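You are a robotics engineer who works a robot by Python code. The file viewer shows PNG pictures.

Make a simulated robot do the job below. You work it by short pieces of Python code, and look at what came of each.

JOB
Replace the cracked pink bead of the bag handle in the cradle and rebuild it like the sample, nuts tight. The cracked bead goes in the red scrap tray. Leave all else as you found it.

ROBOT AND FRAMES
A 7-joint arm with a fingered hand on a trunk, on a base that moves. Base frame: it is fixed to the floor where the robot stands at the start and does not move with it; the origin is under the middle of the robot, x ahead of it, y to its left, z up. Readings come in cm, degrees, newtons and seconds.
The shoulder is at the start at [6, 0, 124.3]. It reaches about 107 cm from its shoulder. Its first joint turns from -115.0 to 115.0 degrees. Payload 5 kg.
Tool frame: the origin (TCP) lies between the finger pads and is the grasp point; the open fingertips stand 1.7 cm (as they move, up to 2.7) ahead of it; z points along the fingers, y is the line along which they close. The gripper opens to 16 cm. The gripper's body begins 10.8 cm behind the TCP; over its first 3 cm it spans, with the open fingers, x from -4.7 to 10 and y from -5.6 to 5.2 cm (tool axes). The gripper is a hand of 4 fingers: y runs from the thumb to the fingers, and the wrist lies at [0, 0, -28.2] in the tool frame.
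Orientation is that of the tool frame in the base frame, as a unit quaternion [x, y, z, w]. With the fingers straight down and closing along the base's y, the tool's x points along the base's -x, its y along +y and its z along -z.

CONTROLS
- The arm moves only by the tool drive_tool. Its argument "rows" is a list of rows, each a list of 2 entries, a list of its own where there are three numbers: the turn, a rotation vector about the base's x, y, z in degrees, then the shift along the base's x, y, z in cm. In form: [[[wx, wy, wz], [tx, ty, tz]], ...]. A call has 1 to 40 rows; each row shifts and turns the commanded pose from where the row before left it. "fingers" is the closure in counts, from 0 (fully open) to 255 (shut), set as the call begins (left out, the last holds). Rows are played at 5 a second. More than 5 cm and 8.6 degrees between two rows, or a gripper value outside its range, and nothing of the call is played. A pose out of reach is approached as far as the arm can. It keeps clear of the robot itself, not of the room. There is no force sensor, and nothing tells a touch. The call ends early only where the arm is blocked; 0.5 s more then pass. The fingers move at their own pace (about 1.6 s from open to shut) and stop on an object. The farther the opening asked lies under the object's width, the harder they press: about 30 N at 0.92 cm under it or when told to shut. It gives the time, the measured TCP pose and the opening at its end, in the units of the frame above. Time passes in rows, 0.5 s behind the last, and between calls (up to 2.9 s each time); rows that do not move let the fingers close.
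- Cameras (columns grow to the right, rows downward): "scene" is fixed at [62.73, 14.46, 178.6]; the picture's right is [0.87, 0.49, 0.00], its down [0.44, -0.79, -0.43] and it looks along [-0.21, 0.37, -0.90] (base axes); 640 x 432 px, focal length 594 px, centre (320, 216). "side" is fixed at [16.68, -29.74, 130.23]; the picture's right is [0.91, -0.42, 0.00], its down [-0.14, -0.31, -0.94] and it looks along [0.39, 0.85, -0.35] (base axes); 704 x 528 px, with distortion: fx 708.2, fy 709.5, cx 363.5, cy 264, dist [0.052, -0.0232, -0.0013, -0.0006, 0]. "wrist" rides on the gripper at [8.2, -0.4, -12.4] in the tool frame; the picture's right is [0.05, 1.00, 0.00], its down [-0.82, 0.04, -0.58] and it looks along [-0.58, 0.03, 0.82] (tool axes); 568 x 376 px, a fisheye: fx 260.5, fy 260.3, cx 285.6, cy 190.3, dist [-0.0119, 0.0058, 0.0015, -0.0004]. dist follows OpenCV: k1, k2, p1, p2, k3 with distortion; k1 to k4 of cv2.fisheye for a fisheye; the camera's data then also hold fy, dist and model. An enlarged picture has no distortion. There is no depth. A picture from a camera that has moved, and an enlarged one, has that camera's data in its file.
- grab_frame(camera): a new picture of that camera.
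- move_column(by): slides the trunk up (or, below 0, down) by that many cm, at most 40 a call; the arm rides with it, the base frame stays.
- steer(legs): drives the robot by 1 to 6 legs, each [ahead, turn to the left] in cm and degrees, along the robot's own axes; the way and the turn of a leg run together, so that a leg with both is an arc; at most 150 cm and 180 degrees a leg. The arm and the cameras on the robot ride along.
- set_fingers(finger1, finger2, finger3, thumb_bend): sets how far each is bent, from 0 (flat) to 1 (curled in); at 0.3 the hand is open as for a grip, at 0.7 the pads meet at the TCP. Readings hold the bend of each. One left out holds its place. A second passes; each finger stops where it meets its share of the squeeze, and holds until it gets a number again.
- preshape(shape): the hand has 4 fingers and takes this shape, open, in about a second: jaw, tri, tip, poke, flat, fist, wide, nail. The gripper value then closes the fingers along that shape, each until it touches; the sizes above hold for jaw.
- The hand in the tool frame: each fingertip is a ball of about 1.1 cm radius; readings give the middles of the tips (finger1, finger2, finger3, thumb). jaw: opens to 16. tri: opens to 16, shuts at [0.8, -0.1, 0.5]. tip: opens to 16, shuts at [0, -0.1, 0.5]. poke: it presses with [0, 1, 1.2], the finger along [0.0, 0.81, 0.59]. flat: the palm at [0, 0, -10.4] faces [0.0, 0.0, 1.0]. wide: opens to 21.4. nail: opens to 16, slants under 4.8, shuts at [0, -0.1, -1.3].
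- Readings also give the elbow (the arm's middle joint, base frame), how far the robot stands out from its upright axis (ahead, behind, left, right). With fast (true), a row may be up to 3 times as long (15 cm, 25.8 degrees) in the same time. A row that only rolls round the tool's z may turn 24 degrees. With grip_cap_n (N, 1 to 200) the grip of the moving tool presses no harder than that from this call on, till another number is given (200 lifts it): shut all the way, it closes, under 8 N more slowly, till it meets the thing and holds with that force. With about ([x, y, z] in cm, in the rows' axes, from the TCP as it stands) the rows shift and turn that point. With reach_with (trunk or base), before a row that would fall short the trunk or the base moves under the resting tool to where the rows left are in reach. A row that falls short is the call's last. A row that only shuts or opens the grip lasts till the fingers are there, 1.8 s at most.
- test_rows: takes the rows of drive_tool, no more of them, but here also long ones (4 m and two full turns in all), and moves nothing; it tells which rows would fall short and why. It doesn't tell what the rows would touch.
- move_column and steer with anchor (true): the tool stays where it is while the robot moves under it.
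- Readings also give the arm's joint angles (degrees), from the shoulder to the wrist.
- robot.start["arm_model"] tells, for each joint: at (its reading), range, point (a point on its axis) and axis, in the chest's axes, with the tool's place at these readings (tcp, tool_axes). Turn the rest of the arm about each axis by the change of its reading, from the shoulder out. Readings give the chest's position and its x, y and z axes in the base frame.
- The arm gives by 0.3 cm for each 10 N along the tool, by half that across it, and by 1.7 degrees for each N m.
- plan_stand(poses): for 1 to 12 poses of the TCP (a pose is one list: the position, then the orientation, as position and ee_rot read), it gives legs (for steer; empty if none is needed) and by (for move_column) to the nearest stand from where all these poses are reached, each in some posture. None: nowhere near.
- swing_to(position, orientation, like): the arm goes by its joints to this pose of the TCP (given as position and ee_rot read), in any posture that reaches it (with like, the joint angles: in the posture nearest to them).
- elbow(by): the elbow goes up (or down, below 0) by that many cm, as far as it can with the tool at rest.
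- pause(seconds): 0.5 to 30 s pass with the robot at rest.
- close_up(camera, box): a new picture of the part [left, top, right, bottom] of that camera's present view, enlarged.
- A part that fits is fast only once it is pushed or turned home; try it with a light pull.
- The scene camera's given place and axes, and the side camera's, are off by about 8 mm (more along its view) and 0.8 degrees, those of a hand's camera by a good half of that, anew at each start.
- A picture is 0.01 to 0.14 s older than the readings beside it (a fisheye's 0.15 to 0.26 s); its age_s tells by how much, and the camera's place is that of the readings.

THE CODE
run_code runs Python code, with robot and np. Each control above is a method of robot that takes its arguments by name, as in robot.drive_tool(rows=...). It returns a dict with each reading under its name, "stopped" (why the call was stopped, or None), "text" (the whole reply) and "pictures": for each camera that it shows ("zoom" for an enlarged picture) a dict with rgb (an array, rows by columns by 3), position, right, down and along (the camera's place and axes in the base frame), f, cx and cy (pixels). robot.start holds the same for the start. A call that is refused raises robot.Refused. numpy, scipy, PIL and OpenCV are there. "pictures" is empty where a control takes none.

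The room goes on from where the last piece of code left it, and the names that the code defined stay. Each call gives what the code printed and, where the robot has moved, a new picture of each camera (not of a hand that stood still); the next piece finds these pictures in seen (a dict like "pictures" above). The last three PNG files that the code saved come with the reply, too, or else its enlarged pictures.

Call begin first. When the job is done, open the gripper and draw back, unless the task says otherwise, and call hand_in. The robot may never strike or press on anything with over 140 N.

Request:
begin()

```text
The code runs in /workdir/runs/start0.
t: 0.0
position: [52.49, 8.26, 111.62]
ee_rot: [0.0, 1.0, 0.0, 0.0]
gripper_width: 16.01
shape: jaw
bend: [0.3, 0.3, 0.3, 0.3]
fingertips: [[2.96, 8.95, 0.66], [0.02, 9.02, 0.75], [-2.92, 8.94, 0.69], [-0.02, -9.19, 0.43]]
joint angles: [-9.8, 14.7, 0.3, 113.0, -16.6, 61.2, -96.3]
elbow: [19.37, 2.32, 160.74]
trunk travel left (down, up): [-85.2, 13.8]
robot x, y, heading: [-0.07, -0.07, 0.1]
stands out: [58.2, 30.2, 34.5, 34.5]
chest position: [-0.05, 0.01, 124.28]
chest axes: [[1.0, 0.0, 0.0], [0.0, 1.0, -0.0001], [0.0, 0.0001, 1.0]]
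at 0 s; pictures: scene, wrist, side
```

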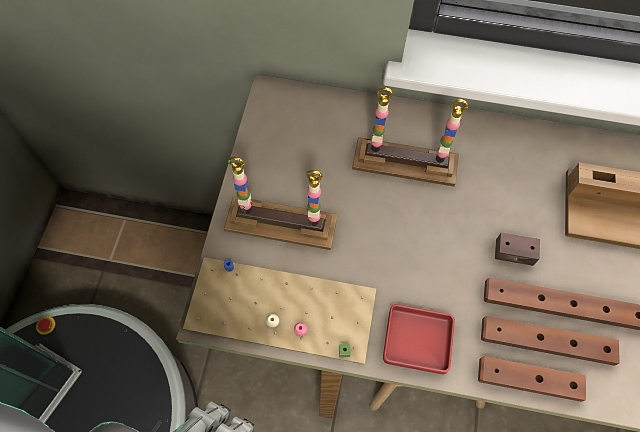

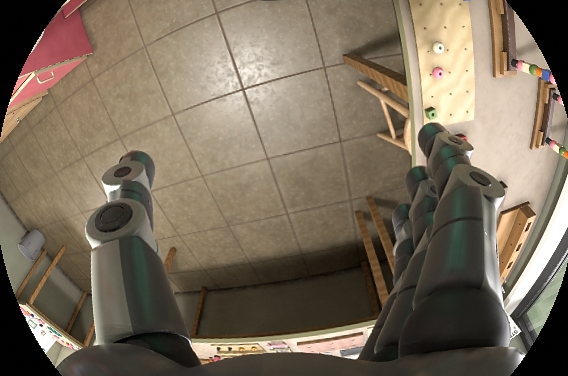

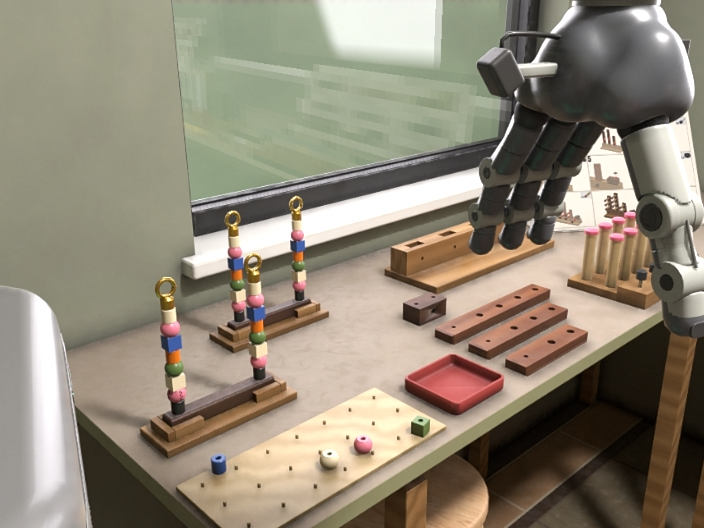

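```python
from PIL import Image
import json
print(robot.start.keys())
print(robot.start['arm_model'])
def save(p,name):
    Image.fromarray(p['rgb']).save(name)
def cu(cam,box,name=None):
    r=robot.close_up(camera=cam,box=box)
    p=r['pictures']['zoom']
    if name: save(p,name)
    return p
z1=cu('side',[130,240,310,460],'a.png')
z2=cu('side',[190,185,340,360],'b.png')
z3=cu('side',[170,380,460,528],'c.png')
for z in (z1,z2,z3): print({k:(v if k!='rgb' else v.shape) for k,v in z.items()})
```

```text
dict_keys(['stopped', 'text', 't', 'position', 'ee_rot', 'gripper_width', 'shape', 'bend', 'fingertips', 'joint angles', 'elbow', 'trunk travel left (down, up)', 'robot x, y, heading', 'stands out', 'chest position', 'chest axes', 'pictures', 'arm_model'])
{'at': [-9.8, 14.69, 0.32, 113.01, -16.58, 61.18, -96.29], 'range': [[-112.0, 112.0], [-18.0, 155.0], [-147.0, 147.0], [2.0, 147.0], [-164.0, 164.0], [-164.0, 164.0], [-172.0, 172.0]], 'point': [[5.99, -0.01, -9.99], [5.99, -0.01, 0.01], [8.9, 0.49, 11.23], [19.43, 2.33, 36.43], [31.61, 4.51, 31.86], [52.42, 8.25, 15.51], [52.42, 8.25, 8.51]], 'axis': [[0.0, 0.0001, -1.0], [-0.1703, 0.9854, 0.0001], [0.2499, 0.0431, 0.9673], [-0.1756, 0.9845, 0.0015], [0.7788, 0.1398, -0.6115], [0.0949, 0.8607, -0.5002], [0.0001, 0.0, -1.0]], 'slides': [False, False, False, False, False, False, False], 'tcp': [52.43, 8.25, -12.66], 'tool_axes': [[-1.0, 0.0, -0.0001], [0.0, 1.0, 0.0], [0.0001, 0.0, -1.0]]}
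{'position': array([ 16.68, -29.74, 130.23]), 'right': array([ 0.9085, -0.4179,  0.    ]), 'down': array([-0.1445, -0.3142, -0.9383]), 'along': array([ 0.3921,  0.8524, -0.3459]), 'f': 1697.4, 'cx': 693.9, 'cy': 57.3, 'age_s': 0.089, 'rgb': (525, 704, 3)}
{'position': array([ 16.68, -29.74, 130.23]), 'right': array([ 0.9085, -0.4179,  0.    ]), 'down': array([-0.1445, -0.3142, -0.9383]), 'along': array([ 0.3921,  0.8524, -0.3459]), 'f': 2129.0, 'cx': 647.1, 'cy': 236.8, 'age_s': 0.089, 'rgb': (525, 704, 3)}
{'position': array([ 16.68, -29.74, 130.23]), 'right': array([ 0.9085, -0.4179,  0.    ]), 'down': array([-0.1445, -0.3142, -0.9383]), 'along': array([ 0.3921,  0.8524, -0.3459]), 'f': 1726.2, 'cx': 469.0, 'cy': -128.7, 'age_s': 0.089, 'rgb': (525, 704, 3)}
at 0 s; pictures: a.png, b.png, c.png
```

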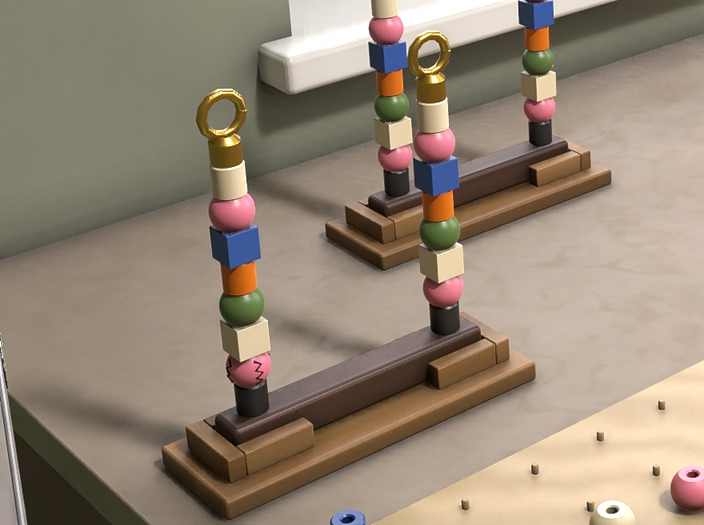

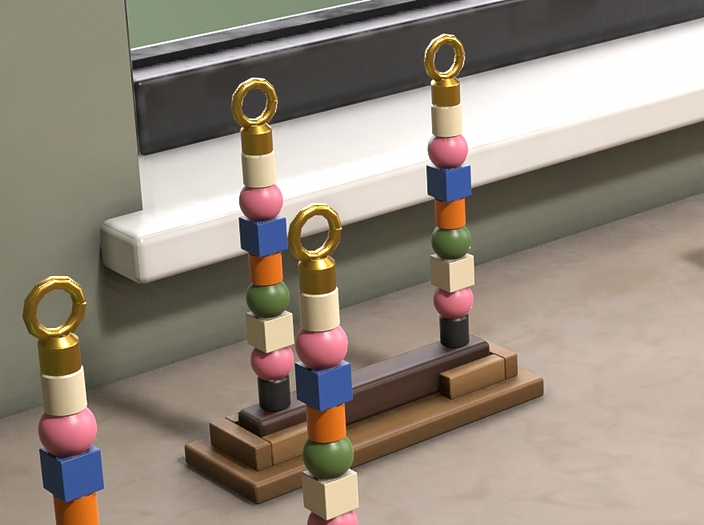

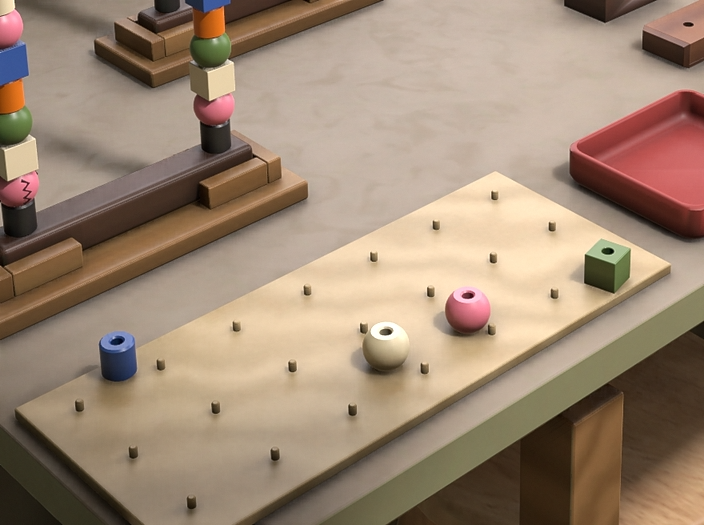

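```python
z1=cu('side',[130,270,230,350],'a.png')
z2=cu('side',[130,345,230,425],'b.png')
z3=cu('scene',[210,140,350,260],'c.png')
```

```text
at 0 s; pictures: a.png, b.png, c.png
```

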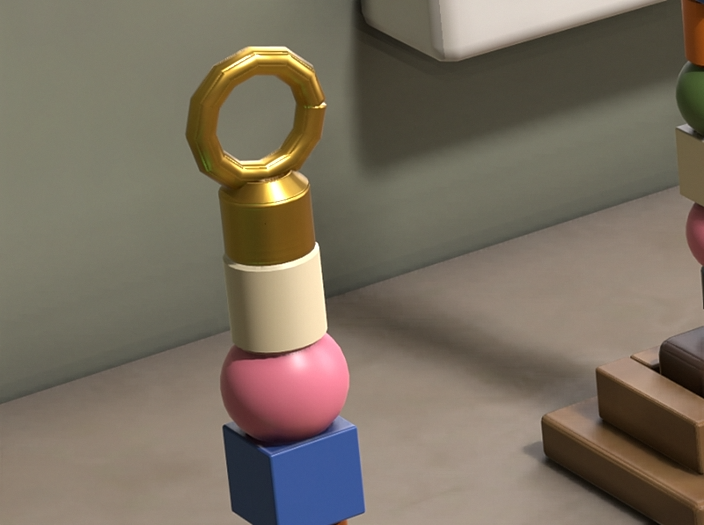

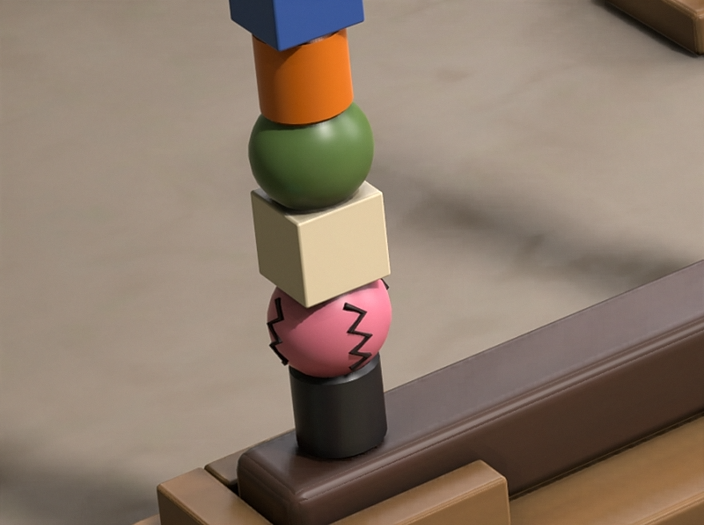

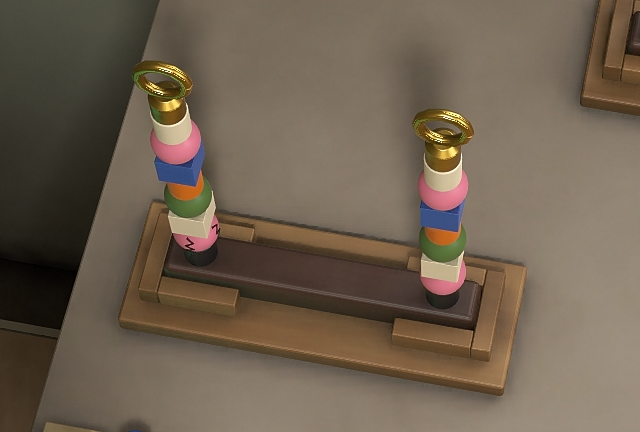

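```python
z1=cu('scene',[175,245,385,375],'a.png')
z2=cu('scene',[340,75,480,195],'b.png')
z3=cu('side',[215,245,315,385],'c.png')
```

```text
at 0 s; pictures: a.png, b.png, c.png
```

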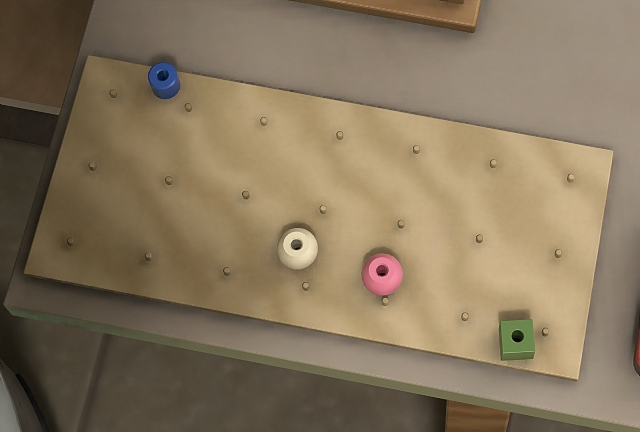

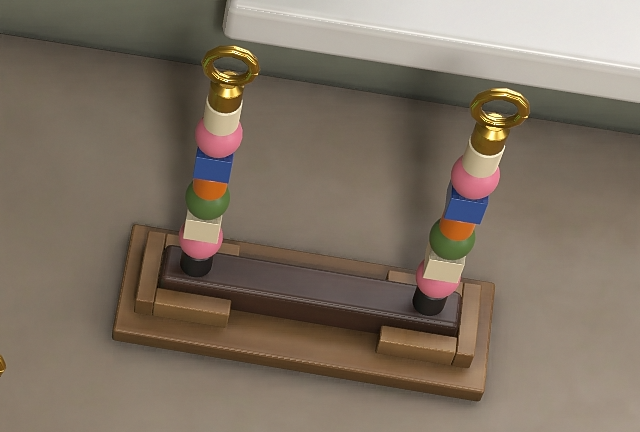

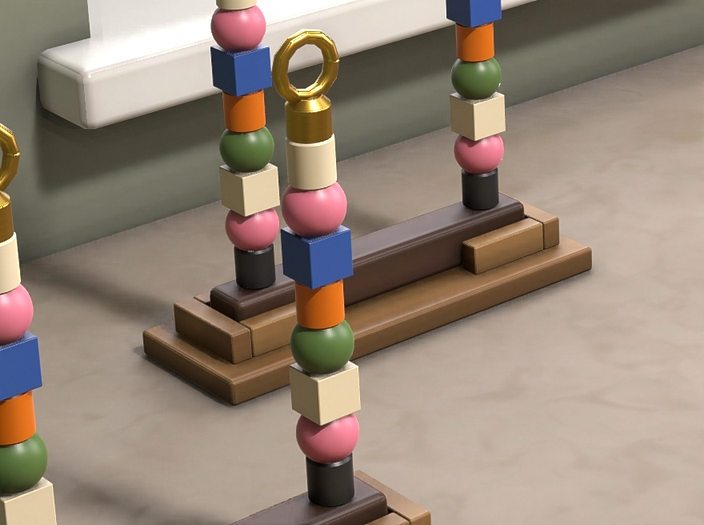

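```python
import cv2
from scipy.spatial.transform import Rotation as Rot
np.set_printoptions(precision=2,suppress=True,linewidth=150)
def ray(p,u,v):
    if 'dist' in p and p.get('dist') is not None:
        K=np.array([[p['f'],0,p['cx']],[0,p.get('fy',p['f']),p['cy']],[0,0,1.]])
        pt=np.array([[[u,v]]],float)
        if 'fish' in str(p.get('model')):
            x,y=cv2.fisheye.undistortPoints(pt,K,np.array(p['dist'],float))[0,0]
        else:
            x,y=cv2.undistortPoints(pt,K,np.array(p['dist'],float))[0,0]
    else:
        x=(u-p['cx'])/p['f']; y=(v-p['cy'])/p['f']
    d=np.array(p['along'])+x*np.array(p['right'])+y*np.array(p['down'])
    return np.array(p['position'],float),d/np.linalg.norm(d)
def proj(p,X):
    X=np.atleast_2d(np.array(X,float))-np.array(p['position'])
    c=np.stack([X@np.array(p['right']),X@np.array(p['down']),X@np.array(p['along'])],1)
    if 'dist' in p and p.get('dist') is not None:
        K=np.array([[p['f'],0,p['cx']],[0,p.get('fy',p['f']),p['cy']],[0,0,1.]])
        if 'fish' in str(p.get('model')):
            o=cv2.fisheye.projectPoints(c[None],np.zeros(3),np.zeros(3),K,np.array(p['dist'],float))[0][0]
        else:
            o=cv2.projectPoints(c,np.zeros(3),np.zeros(3),K,np.array(p['dist'],float))[0][:,0]
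    else:
        o=np.stack([p['cx']+p['f']*c[:,0]/c[:,2],p['cy']+p['f']*c[:,1]/c[:,2]],1)
    return o[0] if len(o)==1 else o
def tri(rays):
    A=np.zeros((3,3));b=np.zeros(3)
    for o,d in rays:
        M=np.eye(3)-np.outer(d,d);A+=M;b+=M@o
    X=np.linalg.solve(A,b)
    return X,[np.linalg.norm(np.cross(X-o,d)) for o,d in rays]
def onz(p,u,v,z):
    o,d=ray(p,u,v); return o+d*(z-o[2])/d[2]
S0=robot.start['pictures']
for k in S0: print(k,{a:b for a,b in S0[k].items() if a!='rgb'})
sA=cu('side',[130,240,310,460]); sB=cu('side',[170,380,460,528])
cA=cu('scene',[210,140,350,260]); cB=cu('scene',[175,245,385,375])
pairs={'ringL':(sA,221,113,cA,163,78),'ringR':(sA,429,52,cA,443,128),'pinkL':(sA,232,212,cA,176,140),'pinkR':(sA,434,145,cA,443,186),
'greenL':(sA,241,305,cA,188,195),'greenR':(sA,440,232,cA,443,241),
'crad_fl':(sA,228,503,cA,119,321),'crad_fr':(sA,536,364,cA,504,388),
'sp_pink':(sB,468,295,cB,382,270),'sp_cream':(sB,386,331,cB,297,244),'sp_green':(sB,607,251,cB,517,336),'sp_blue':(sB,117,340,cB,163,75),
'board_bl':(sB,16,409,cB,89,56),'board_br':(sB,495,172,cB,612,151),'board_fr':(sB,671,266,cB,578,378),
'peg00':(sB,79,402,cB,113,92),'peg06':(sB,495,192,cB,570,177),'peg16':(sB,552,223,cB,558,252),'peg20':(sB,191,498,cB,70,240)}
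for k,(a,u,v,b,u2,v2) in pairs.items():
    print(k,*tri([ray(a,u,v),ray(b,u2,v2)]))
```

```text
scene {'position': array([ 62.73,  14.46, 178.6 ]), 'right': array([0.87, 0.49, 0.  ]), 'down': array([ 0.44, -0.79, -0.43]), 'along': array([-0.21,  0.37, -0.9 ]), 'f': 593.5, 'cx': 320.0, 'cy': 216.0, 'age_s': 0.038}
wrist {'position': array([ 44.26,   7.96, 123.86]), 'right': array([-0.05,  1.  , -0.  ]), 'down': array([0.82, 0.04, 0.58]), 'along': array([ 0.58,  0.03, -0.82]), 'f': 260.5, 'cx': 285.6, 'cy': 190.3, 'fy': 260.3, 'dist': array([-0.01,  0.01,  0.  , -0.  ]), 'model': 'fisheye', 'age_s': 0.212}
side {'position': array([ 16.68, -29.74, 130.23]), 'right': array([ 0.91, -0.42,  0.  ]), 'down': array([-0.14, -0.31, -0.94]), 'along': array([ 0.39,  0.85, -0.35]), 'f': 708.2, 'cx': 363.5, 'cy': 264.0, 'fy': 709.5, 'dist': array([ 0.05, -0.02, -0.  , -0.  ,  0.  ]), 'model': 'radial', 'age_s': 0.089}
ringL [28.05 49.09 99.02] [np.float64(0.38487388103908127), np.float64(0.384873881039083)]
ringR [39.71 52.93 99.08] [np.float64(0.4990155360276982), np.float64(0.49901553602771714)]
pinkL [28.07 48.92 93.79] [np.float64(0.39306619219271266), np.float64(0.39306619219273137)]
pinkR [39.68 52.91 93.74] [np.float64(0.4876623521409565), np.float64(0.48766235214096804)]
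greenL [28.06 48.8  88.65] [np.float64(0.43553342771695247), np.float64(0.4355334277169541)]
greenR [39.72 52.73 88.58] [np.float64(0.5220855858466821), np.float64(0.5220855858466784)]
crad_fl [25.79 44.17 80.47] [np.float64(0.41296914541328383), np.float64(0.4129691454132883)]
crad_fr [44.31 50.67 80.24] [np.float64(0.5218750838268077), np.float64(0.5218750838267766)]
sp_pink [47.05 35.15 81.66] [np.float64(0.5449507461219227), np.float64(0.5449507461219125)]
sp_cream [42.28 34.08 81.68] [np.float64(0.5171761197221969), np.float64(0.517176119722188)]
sp_green [55.13 35.65 81.69] [np.float64(0.6138815141462046), np.float64(0.6138815141461984)]
sp_blue [30.53 38.67 81.72] [np.float64(0.4382535269993329), np.float64(0.43825352699935155)]
board_bl [25.55 37.95 79.95] [np.float64(0.41193902441046315), np.float64(0.4119390244104662)]
board_br [54.7  47.98 79.85] [np.float64(0.5970040670141161), np.float64(0.5970040670141168)]
board_fr [58.97 35.68 79.75] [np.float64(0.5854725029112627), np.float64(0.5854725029112685)]
peg00 [28.17 36.69 80.38] [np.float64(0.4101578710062551), np.float64(0.4101578710062562)]
peg06 [53.38 45.28 80.34] [np.float64(0.5789483076470554), np.float64(0.5789483076470484)]
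peg16 [54.81 41.14 80.33] [np.float64(0.5868076030027836), np.float64(0.5868076030027909)]
peg20 [31.   28.25 80.49] [np.float64(0.4293090576838478), np.float64(0.42930905768384414)]
at 0 s; pictures: 012_zoom.png, 013_zoom.png, 014_zoom.png
```

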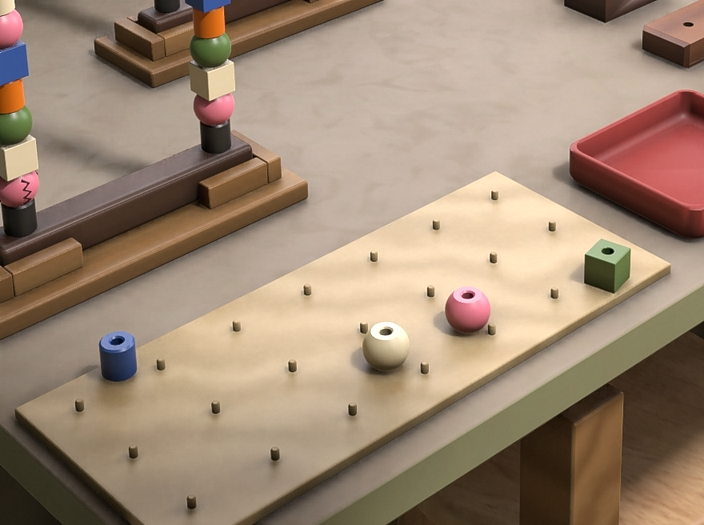

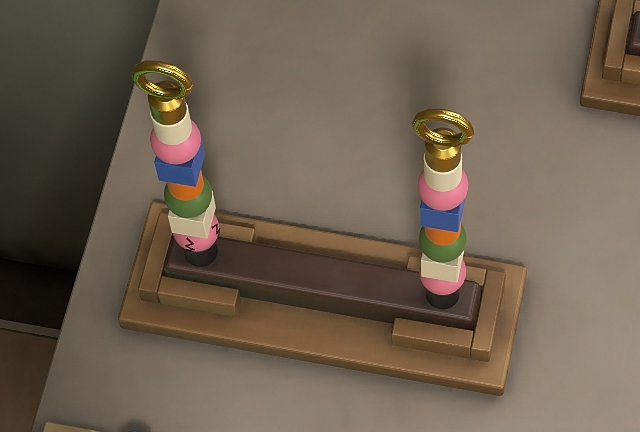

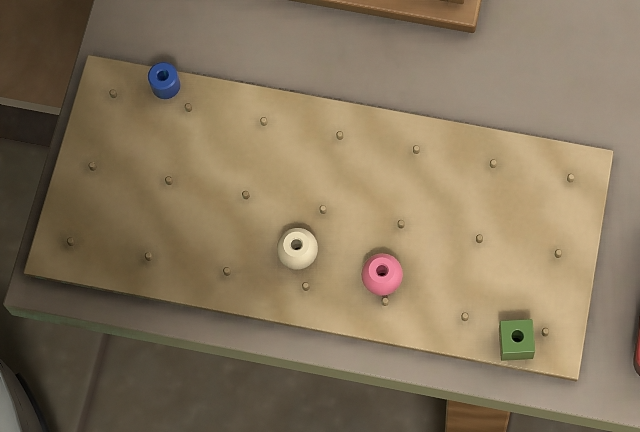

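```python
sc=S0['scene']; sd=S0['side']
for n,(u,v) in dict(tab_bl=(256,75),tab_fl=(178,339),tab_br=(640,128),tab_fr=(640,425),tray_bl=(388,305),tray_br=(455,311),tray_fl=(384,366),tray_fr=(451,374),samp_fl=(352,168),samp_fr=(456,186)).items():
    print(n,onz(sc,u,v,79.3))
print('sill',tri([ray(sc,387,62),ray(sd,181,260)]))
print('sample ringL',tri([ray(sc,384,93),ray(sd,233,218)]), tri([ray(sc,460,105),ray(sd,296,204)]))
def show(r):
    for k in ['t','stopped','position','ee_rot','gripper_width','shape','bend','fingertips','joint angles','elbow']:
        print(k,r.get(k),end='; ')
    print()
r=robot.preshape(shape='tip'); show(r)
for c in (100,160,190,210,230):
    r=robot.drive_tool(rows=[[[0,0,0],[0,0,0]]],fingers=c); print(c,r['t'],r['gripper_width'],r['bend'],r['fingertips'])
print(r['text'])
```

```text
tab_bl [12.18 76.99 79.3 ]
tab_fl [30.15 23.53 79.3 ]
tab_br [ 85.69 103.35  79.3 ]
tab_fr [101.97  48.24  79.3 ]
tray_bl [58.32 46.2  79.3 ]
tray_br [68.84 50.91 79.3 ]
tray_fl [62.41 36.56 79.3 ]
tray_fr [72.59 40.81 79.3 ]
samp_fl [40.09 67.16 79.3 ]
samp_fr [59.11 73.37 79.3 ]
sill (array([36.51, 86.38, 88.71]), [np.float64(0.6237112149070256), np.float64(0.6237112149070276)])
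sample ringL (array([42.17, 71.76, 99.48]), [np.float64(0.4728000225905829), np.float64(0.4728000225905676)]) (array([53.83, 75.96, 99.24]), [np.float64(0.6085579982293859), np.float64(0.6085579982293744)])
t 0.9; stopped None; position [52.49, 8.26, 111.62]; ee_rot [0.0, 1.0, 0.0, 0.0]; gripper_width 16.01; shape tip; bend [0.03, 0.3, 0.03, 0.25]; fingertips [[2.99, 12.27, -1.4], [0.02, 9.02, 0.75], [-3.0, 12.3, -1.44], [0.02, -9.31, 0.39]]; joint angles [-9.8, 14.7, 0.3, 113.0, -16.6, 61.2, -96.3]; elbow [19.37, 2.32, 160.74]; 
100 2.6 9.71 [0.02, 0.46, 0.02, 0.45] [[3.02, 12.4, -1.46], [0.02, 5.78, 0.55], [-3.02, 12.41, -1.49], [0.05, -6.21, 0.39]]
160 4.3 5.93 [0.01, 0.55, 0.01, 0.55] [[2.95, 12.57, -1.51], [0.01, 3.98, 0.69], [-2.98, 12.5, -1.45], [0.04, -4.33, 0.37]]
190 5.7 3.85 [0.01, 0.6, 0.03, 0.6] [[2.95, 12.57, -1.51], [0.02, 3.02, 0.58], [-3.01, 12.46, -1.56], [-0.08, -3.32, 0.34]]
210 6.5 2.62 [0.02, 0.64, 0.02, 0.63] [[2.95, 12.4, -1.56], [0.07, 2.27, 0.56], [-3.04, 12.41, -1.38], [-0.06, -2.49, 0.38]]
230 7.7 1.46 [0.03, 0.67, 0.03, 0.66] [[3.03, 12.43, -1.43], [0.02, 1.72, 0.6], [-2.97, 12.22, -1.47], [-0.05, -2.01, 0.45]]
t: 7.7
position: [52.49, 8.26, 111.62]
ee_rot: [0.0, 1.0, 0.0, 0.0]
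gripper_width: 1.46
shape: tip
bend: [0.03, 0.67, 0.03, 0.66]
fingertips: [[3.03, 12.43, -1.43], [0.02, 1.72, 0.6], [-2.97, 12.22, -1.47], [-0.05, -2.01, 0.45]]
joint angles: [-9.8, 14.7, 0.3, 113.0, -16.6, 61.2, -96.3]
elbow: [19.37, 2.32, 160.74]
joints allow a turn about the tool's z of: [360.0, -80.0]
trunk travel left (down, up): [-85.2, 13.8]
robot x, y, heading: [-0.07, -0.07, 0.1]
stands out: [58.2, 30.2, 34.5, 34.5]
chest position: [-0.05, 0.01, 124.28]
chest axes: [[1.0, 0.0, -0.0001], [0.0, 1.0, -0.0001], [0.0001, 0.0001, 1.0]]
at 8 s; pictures: scene, wrist, side
```

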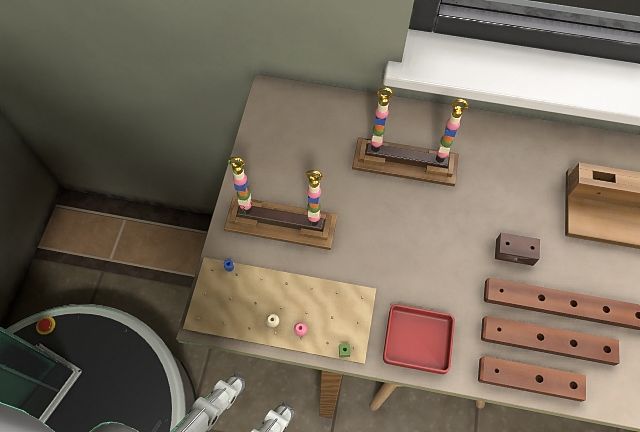

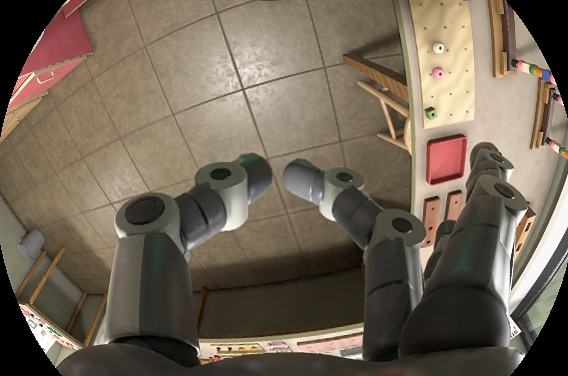

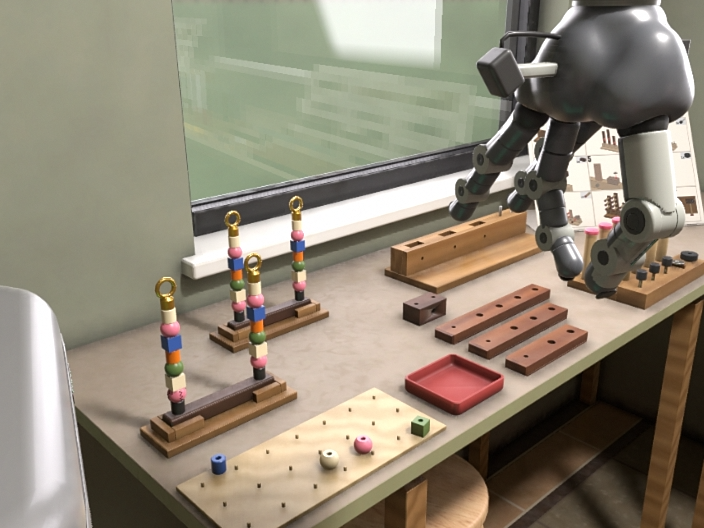

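```python
z=cu('side',[490,150,704,320],'a.png')
z=cu('wrist',[200,120,370,240],'b.png')
print({k:(v if k!='rgb' else v.shape) for k,v in z.items()})
r=robot.preshape(shape='nail'); show(r)
for c in (160,190,210,220,230,255):
    r=robot.drive_tool(rows=[[[0,0,0],[0,0,0]]],fingers=c); print(c,r['t'],r['gripper_width'],r['bend'],r['fingertips'])
r=robot.drive_tool(rows=[[[0,0,0],[0,0,0]]],fingers=220)
z=cu('wrist',[200,120,370,240],'c.png')
```

```text
{'position': array([ 44.26,   7.96, 123.86]), 'right': array([-0.05,  1.  , -0.  ]), 'down': array([0.82, 0.04, 0.58]), 'along': array([ 0.58,  0.03, -0.82]), 'f': 816.2, 'cx': 286.1, 'cy': 319.4, 'age_s': 0.201, 'rgb': (568, 568, 3)}
t 8.6; stopped None; position [52.49, 8.26, 111.62]; ee_rot [0.0, 1.0, 0.0, 0.0]; gripper_width 15.98; shape nail; bend [0.02, 0.3, 0.01, 0.3]; fingertips [[3.04, 12.48, -1.43], [0.01, 8.85, 0.65], [-2.97, 12.41, -1.42], [-0.02, -8.89, 0.61]]; joint angles [-9.8, 14.7, 0.3, 113.0, -16.6, 61.2, -96.3]; elbow [19.37, 2.32, 160.74]; 
160 11.1 5.94 [0.02, 0.58, 0.01, 0.45] [[3.01, 12.42, -1.41], [-0.02, 3.8, -0.3], [-2.97, 12.41, -1.42], [0.02, -4.02, -0.46]]
190 12.6 3.97 [0.02, 0.65, 0.01, 0.5] [[2.99, 12.53, -1.52], [-0.01, 3.03, -1.23], [-2.97, 12.41, -1.42], [-0.02, -3.22, -1.45]]
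210 13.7 2.66 [0.03, 0.69, 0.01, 0.53] [[3.02, 12.43, -1.42], [0.03, 2.24, -1.18], [-2.97, 12.41, -1.42], [-0.05, -2.6, -1.4]]
220 14.6 1.94 [0.05, 0.71, 0.03, 0.56] [[2.98, 12.01, -1.07], [0.02, 1.95, -1.17], [-2.96, 12.24, -1.21], [-0.02, -2.19, -1.45]]
230 15.4 1.34 [0.05, 0.74, 0.05, 0.58] [[3.04, 12.03, -0.97], [0.04, 1.46, -1.35], [-3.02, 12.03, -0.94], [-0.04, -1.81, -1.48]]
255 16.6 0.02 [0.04, 0.76, 0.06, 0.85] [[2.98, 12.24, -1.18], [0.03, 0.72, -1.17], [-2.92, 11.76, -0.97], [-0.01, -1.08, -1.4]]
at 18 s; pictures: scene, wrist, side, a.png, b.png, c.png
```

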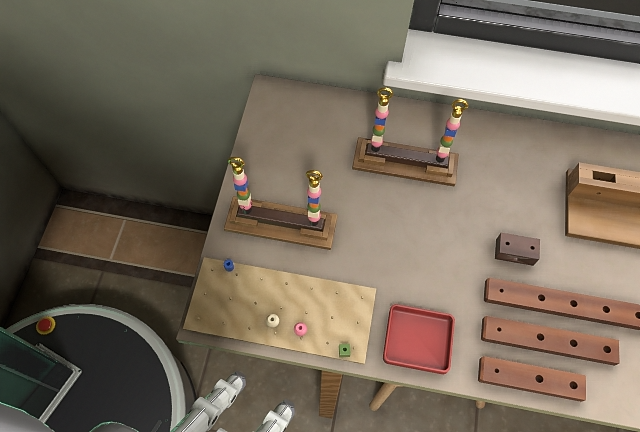

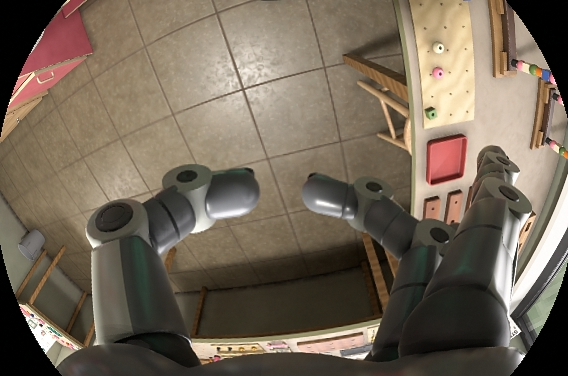

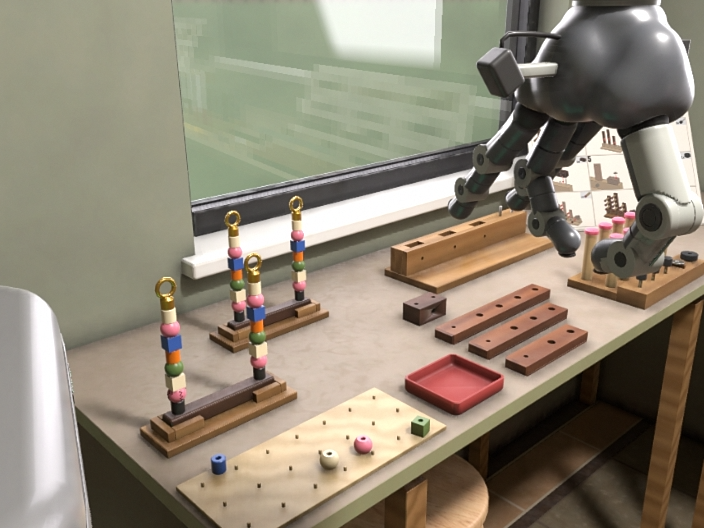

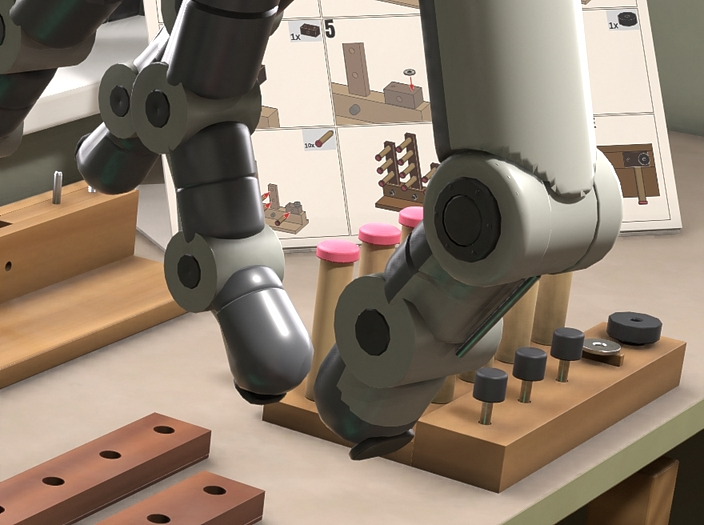

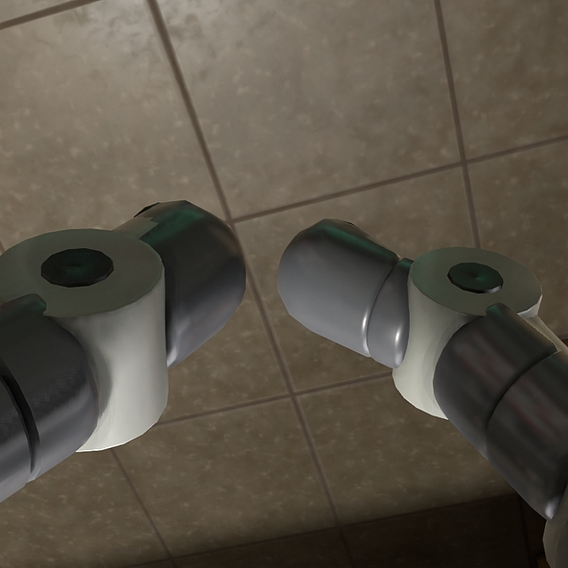

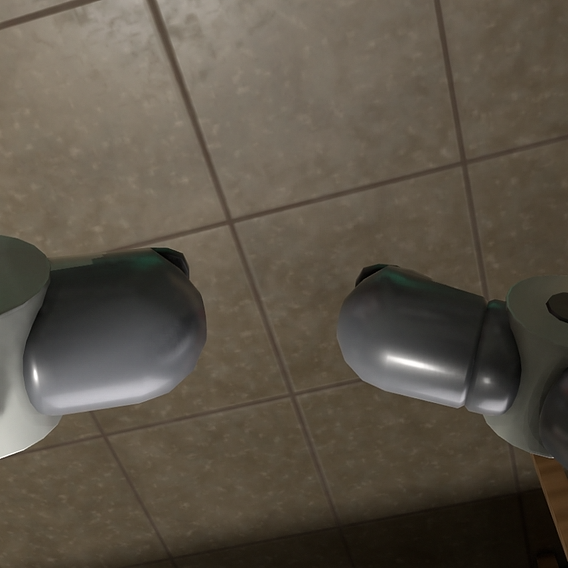

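```python
r=robot.preshape(shape='tip')
r=robot.drive_tool(rows=[[[0,0,0],[0,0,0]]],fingers=170)
print(repr(r['position']),repr(r['ee_rot']),r['pictures'].keys())
np.set_printoptions(precision=4); print(r['pictures']['wrist']['position'],r['pictures']['wrist']['right'],r['pictures']['wrist']['dist']) if 'wrist' in r['pictures'] else None
np.set_printoptions(precision=2)
def Rht(h,t):
    h=np.radians(h);t=np.radians(t)
    return np.array([[np.cos(h)*np.cos(t),np.sin(h),np.cos(h)*np.sin(t)],[np.sin(h)*np.cos(t),-np.cos(h),np.sin(h)*np.sin(t)],[np.sin(t),0,-np.cos(t)]])
class St: pass
G=St(); G.P=np.array(r['position'],float); G.R=Rot.from_quat(r['ee_rot']).as_matrix(); G.r=r
def mkrows(P0,R0,P,R,step=3.0,astep=7.0):
    w=Rot.from_matrix(R@R0.T).as_rotvec(degrees=True); d=np.array(P,float)-P0
    n=int(max(1,np.ceil(np.linalg.norm(d)/step-1e-9),np.ceil(np.linalg.norm(w)/astep-1e-9)))
    return [[(w/n).tolist(),(d/n).tolist()] for _ in range(n)]
def meas(r=None):
    r=r or G.r
    return np.array(r['position'],float),Rot.from_quat(r['ee_rot']).as_matrix()
def play(rows,**kw):
    for i in range(0,len(rows),40):
        ch=rows[i:i+40]
        r=robot.drive_tool(rows=ch,**kw); G.r=r
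        for w,d in ch:
            G.P=G.P+np.array(d); G.R=Rot.from_rotvec(w,degrees=True).as_matrix()@G.R
        if r['stopped']:
            print('STOPPED',r['stopped']); G.P,G.R=meas(); raise RuntimeError('stopped: '+r['text'])
    return r
def go(P=None,R=None,step=3.0,astep=7.0,v=True,**kw):
    P=G.P if P is None else np.array(P,float); R=G.R if R is None else R
    r=play(mkrows(G.P,G.R,P,R,step,astep),**kw)
    if v: rep()
    return r
def rep():
    r=G.r; Pm,Rm=meas()
    print('t',r['t'],'P',Pm,'err',Pm-G.P,'rerr',Rot.from_matrix(Rm@G.R.T).as_rotvec(degrees=True),'w',r['gripper_width'],'tips',r['fingertips'][1],r['fingertips'][3],'q',r['joint angles'])
def test(path):
    rows=[];P0,R0=G.P,G.R
    for P,R in path:
        rows+=mkrows(P0,R0,P,R,step=100,astep=60); P0,R0=np.array(P,float),R
    r=robot.test_rows(rows=rows); print(r['text'])
for h in (45,60,75):
    R=Rht(h,33)
    test([([42,25,112],Rht(120,0)),([38,36,110],R),([28,49,105],R),([28,49,85],R),([28,49,105],R),([36,36,105],R),([36,36,81],R),([47,35,81],R),([65,43,84],R)])
```

```text
[52.49, 8.26, 111.62] [0.0, 1.0, 0.0, 0.0] dict_keys([])
would fall short: row 8, 9 (row 8: joint 5, 7 at its end (1 is at the shoulder); short by 5.0 cm and 1.0 degrees; another posture of the arm reaches the last pose; with reach_with the robot looks for a place from which the rows are in reach)
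fingertips at the last pose, as now bent (base frame): [[74.9, 35.6, 86.7], [67.8, 40.6, 83.5], [71.4, 31.8, 83.6], [62.3, 46.0, 83.7]]
every row is in reach
fingertips at the last pose, as now bent (base frame): [[76.5, 38.4, 86.7], [68.3, 41.4, 83.5], [74.1, 33.9, 83.6], [61.6, 45.2, 83.7]]
every row is in reach
fingertips at the last pose, as now bent (base frame): [[77.3, 41.6, 86.7], [68.6, 42.4, 83.5], [76.2, 36.5, 83.6], [61.1, 44.2, 83.7]]
at 21 s; pictures: scene, wrist, side
```

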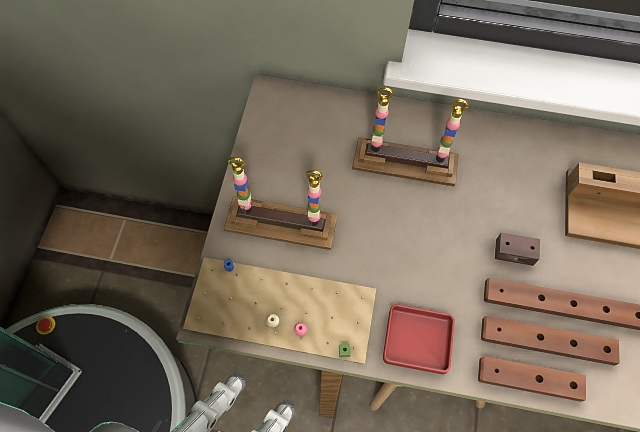

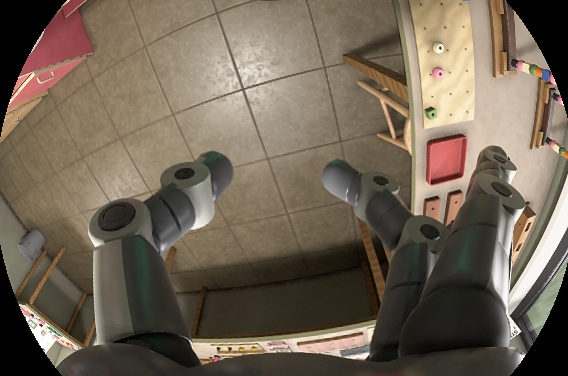

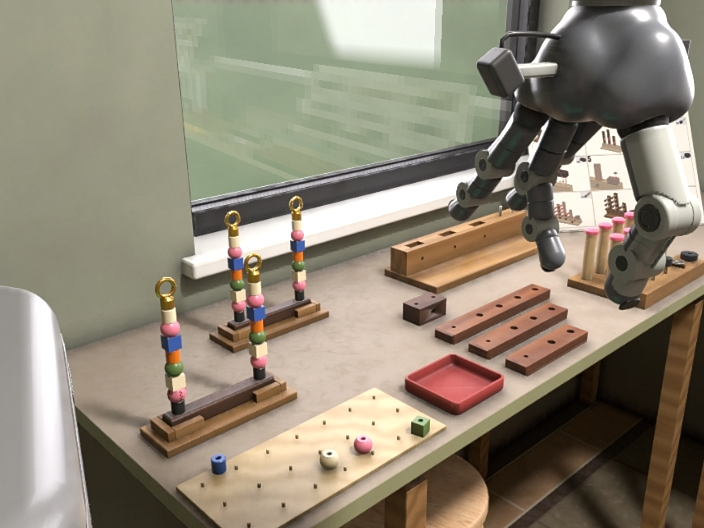

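```python
go([46,25,112],Rht(120,0))
go([42,34,106],Rht(65,33))
print(G.r['text'])
go([42,34,96],Rht(65,33))
p=robot.grab_frame(camera='wrist')['pictures']['wrist']
np.set_printoptions(precision=5); print({k:v for k,v in p.items() if k!='rgb'}); np.set_printoptions(precision=2)
z=cu('wrist',[185,90,385,290],'a.png')
```

```text
t 23.5 P [ 46.03  25.   111.96] err [ 0.03  0.   -0.04] rerr [-0.41 -0.03 -0.16] w 5.36 tips [0.0, 3.78, 0.57] [-0.06, -3.99, 0.47] q [-32.3, 14.7, -0.2, 112.6, -17.0, 62.1, -14.4]
t 25.9 P [ 41.81  33.89 105.96] err [-0.19 -0.11 -0.04] rerr [-0.2   0.35  0.13] w 5.36 tips [0.0, 3.78, 0.57] [-0.06, -3.99, 0.47] q [-17.8, 12.7, 17.5, 136.8, 74.7, 14.8, -19.8]
t: 25.9
position: [41.81, 33.89, 105.96]
ee_rot: [0.809, 0.516, 0.236, -0.153]
gripper_width: 5.36
shape: tip
bend: [0.03, 0.57, 0.01, 0.56]
fingertips: [[2.96, 12.11, -1.27], [0.0, 3.78, 0.57], [-2.98, 12.54, -1.58], [-0.06, -3.99, 0.47]]
joint angles: [-17.8, 12.7, 17.5, 136.8, 74.7, 14.8, -19.8]
elbow: [16.97, 4.79, 161.31]
joints allow a turn about the tool's z of: [190.0, -300.0]
trunk travel left (down, up): [-85.2, 13.8]
robot x, y, heading: [-0.07, -0.07, 0.1]
stands out: [55.5, 30.2, 37.9, 34.5]
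chest position: [-0.06, 0.03, 124.28]
chest axes: [[1.0, 0.0, 0.0], [0.0, 1.0, -0.0002], [0.0, 0.0002, 1.0]]
t 27.5 P [42.11 33.88 95.76] err [ 0.11 -0.12 -0.24] rerr [-0.12  0.36  0.31] w 5.36 tips [0.0, 3.78, 0.57] [-0.06, -3.99, 0.47] q [-30.9, 28.3, 3.2, 136.5, 124.3, 23.2, -75.8]
{'position': array([ 41.84,  34.18, 110.59]), 'right': array([ 0.925 , -0.3789,  0.0261]), 'down': array([-0.3798, -0.9241,  0.044 ]), 'along': array([ 0.0074, -0.0505, -0.9987]), 'f': 260.5, 'cx': 285.6, 'cy': 190.3, 'fy': 260.3, 'dist': array([-0.0119,  0.0058,  0.0015, -0.0004]), 'model': 'fisheye', 'age_s': 0.209}
at 28 s; pictures: scene, wrist, side, a.png
```

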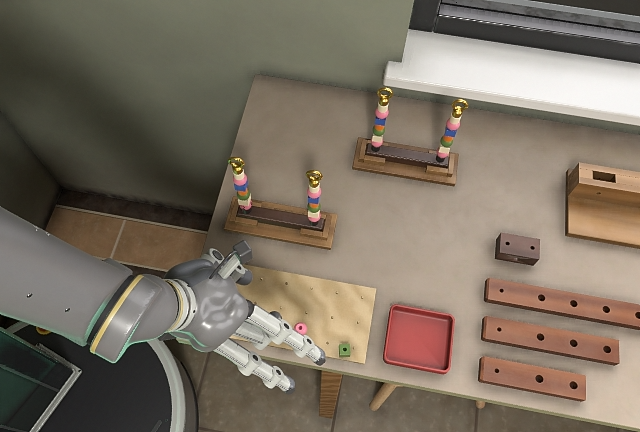

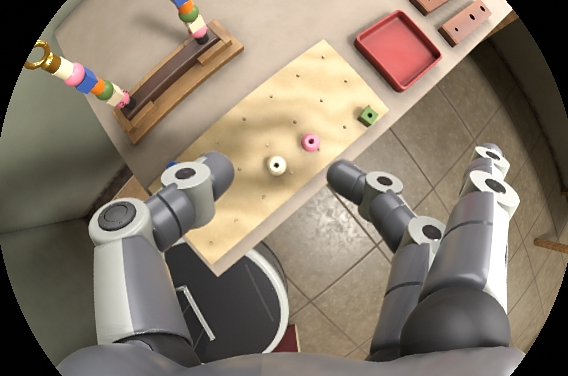

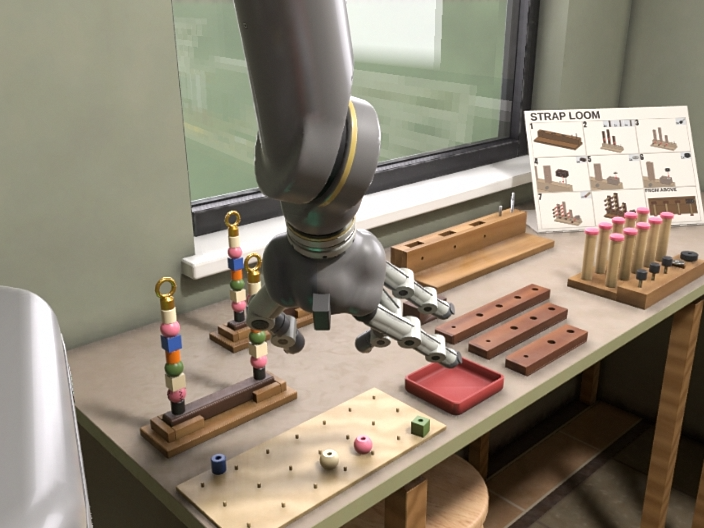

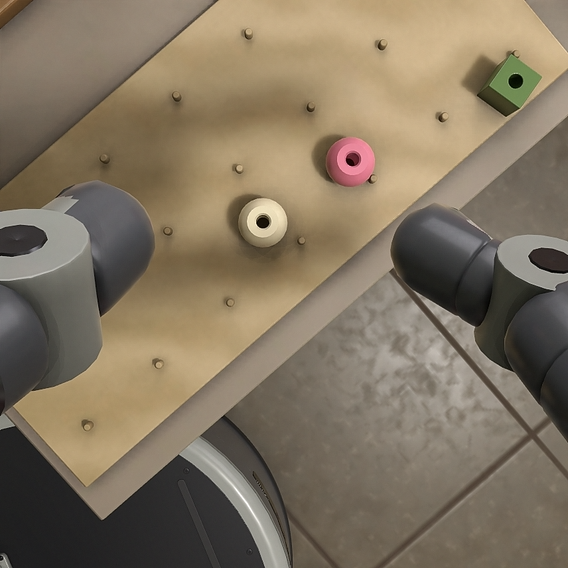

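```python
G.r=robot.pause(seconds=2); rep()
G.r=robot.move_column(by=12); G.P=G.P+[0,0,12]; rep(); print(G.r['text'])
go([42,34,96],Rht(65,33))
G.r=robot.pause(seconds=1); rep()
go([42,34,95]); go([42,34,94]); go([42.1,34,94]); go([42.2,34,94]); go([42.2,34.1,94]);go([42.2,34.2,94])
print(G.r['elbow'],G.r['chest position'])
```

```text
t 29.5 P [42.22 34.03 95.91] err [ 0.22  0.03 -0.09] rerr [-0.12  0.36  0.31] w 5.36 tips [0.0, 3.78, 0.57] [-0.06, -3.99, 0.47] q [-30.8, 28.3, 3.2, 136.4, 124.2, 23.1, -75.6]
t 31.6 P [ 42.16  34.03 107.88] err [ 0.16  0.03 -0.12] rerr [-0.12  0.36  0.31] w 5.36 tips [0.0, 3.78, 0.57] [-0.06, -3.99, 0.47] q [-30.8, 28.3, 3.3, 136.4, 124.3, 23.0, -75.6]
t: 31.6
position: [42.16, 34.03, 107.88]
ee_rot: [0.808, 0.517, 0.236, -0.154]
gripper_width: 5.36
shape: tip
bend: [0.03, 0.57, 0.01, 0.56]
fingertips: [[2.96, 12.11, -1.27], [0.0, 3.78, 0.57], [-2.98, 12.54, -1.58], [-0.06, -3.99, 0.47]]
joint angles: [-30.8, 28.3, 3.3, 136.4, 124.3, 23.0, -75.6]
elbow: [24.59, 11.45, 168.41]
trunk travel left (down, up): [-97.2, 1.8]
robot x, y, heading: [-0.07, -0.07, 0.1]
stands out: [55.8, 30.2, 37.9, 34.5]
chest position: [0.03, -0.01, 136.27]
chest axes: [[1.0, 0.0, 0.0001], [0.0, 1.0, 0.0], [-0.0001, 0.0, 1.0]]
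t 32.9 P [42.36 33.76 95.89] err [ 0.36 -0.24 -0.11] rerr [-0.12  0.36  0.31] w 5.36 tips [0.0, 3.78, 0.57] [-0.06, -3.99, 0.47] q [-38.5, 49.0, -4.8, 130.7, 134.7, 39.9, -94.2]
t 33.9 P [42.38 33.8  95.87] err [ 0.38 -0.2  -0.13] rerr [-0.12  0.36  0.31] w 5.36 tips [0.0, 3.78, 0.57] [-0.06, -3.99, 0.47] q [-38.5, 49.0, -4.8, 130.6, 134.8, 39.9, -94.1]
t 35.0 P [42.23 33.9  94.91] err [ 0.23 -0.1  -0.09] rerr [-0.12  0.36  0.31] w 5.36 tips [0.0, 3.78, 0.57] [-0.06, -3.99, 0.47] q [-38.9, 50.7, -5.1, 130.0, 135.2, 41.0, -94.9]
t 35.6 P [42.3  33.8  93.84] err [ 0.3  -0.2  -0.16] rerr [-0.14  0.39  0.25] w 5.36 tips [0.0, 3.78, 0.57] [-0.06, -3.99, 0.47] q [-38.8, 52.3, -4.9, 129.3, 135.8, 41.9, -96.1]
t 36.1 P [42.35 33.85 93.87] err [ 0.25 -0.15 -0.13] rerr [-0.12  0.36  0.31] w 5.36 tips [0.0, 3.78, 0.57] [-0.06, -3.99, 0.47] q [-38.8, 52.3, -4.9, 129.2, 135.8, 41.7, -96.0]
t 36.6 P [42.43 33.75 94.04] err [ 0.23 -0.25  0.04] rerr [-0.15  0.21  0.26] w 5.36 tips [0.0, 3.78, 0.57] [-0.06, -3.99, 0.47] q [-38.6, 52.1, -4.9, 129.2, 135.6, 41.7, -95.9]
t 37.0 P [42.41 33.94 93.89] err [ 0.21 -0.16 -0.11] rerr [-0.12  0.36  0.31] w 5.36 tips [0.0, 3.78, 0.57] [-0.06, -3.99, 0.47] q [-38.7, 52.2, -4.8, 129.0, 135.7, 41.5, -95.7]
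t 37.5 P [42.32 34.1  93.9 ] err [ 0.12 -0.1  -0.1 ] rerr [-0.12  0.36  0.31] w 5.36 tips [0.0, 3.78, 0.57] [-0.06, -3.99, 0.47] q [-38.9, 52.2, -4.8, 129.0, 135.9, 41.5, -95.7]
[31.88, 20.85, 156.68] [-0.03, -0.02, 136.36]
at 38 s; pictures: scene, wrist, side
```

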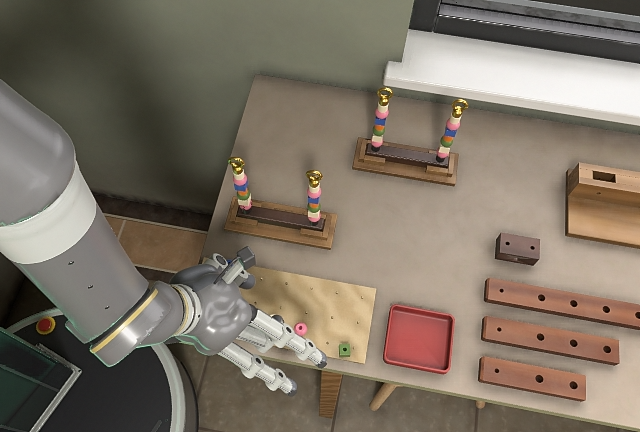

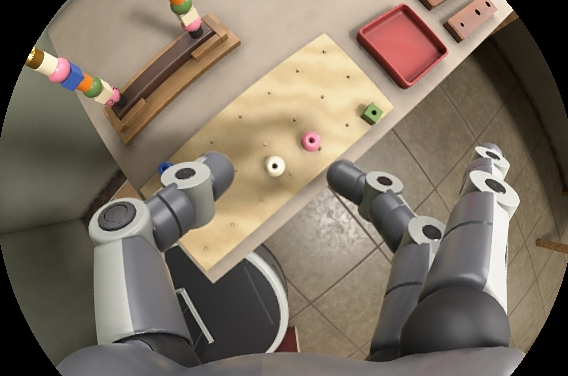

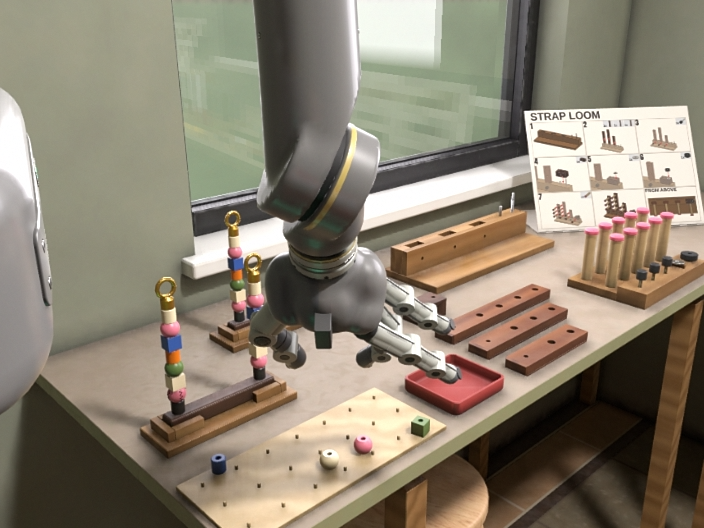

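```python
def zoomat(cam,X,half,name=None,base=None):
    p=base or robot.grab_frame(camera=cam)['pictures'][cam]
    u,v=proj(p,X)
    H,W=p['rgb'].shape[:2]
    box=[int(round(max(0,u-half))),int(round(max(0,v-half))),int(round(min(W,u+half))),int(round(min(H,v+half)))]
    return cu(cam,box,name)
z=cu('wrist',[250,110,340,200],'a.png'); print({k:(v if k!='rgb' else v.shape) for k,v in z.items()})
z=cu('wrist',[320,50,410,140],'b.png'); print({k:(v if k!='rgb' else v.shape) for k,v in z.items()})
z=cu('side',[305,420,395,480],'c.png')
```

```text
{'position': array([ 42.15,  34.45, 108.71]), 'right': array([ 0.92, -0.38,  0.03]), 'down': array([-0.38, -0.92,  0.04]), 'along': array([ 0.01, -0.05, -1.  ]), 'f': 1567.9, 'cx': 223.3, 'cy': 508.1, 'age_s': 0.187, 'rgb': (568, 568, 3)}
{'position': array([ 42.15,  34.45, 108.71]), 'right': array([ 0.92, -0.38,  0.03]), 'down': array([-0.38, -0.92,  0.04]), 'along': array([ 0.01, -0.05, -1.  ]), 'f': 1224.2, 'cx': -157.2, 'cy': 808.9, 'age_s': 0.187, 'rgb': (568, 568, 3)}
at 38 s; pictures: a.png, b.png, c.png
```

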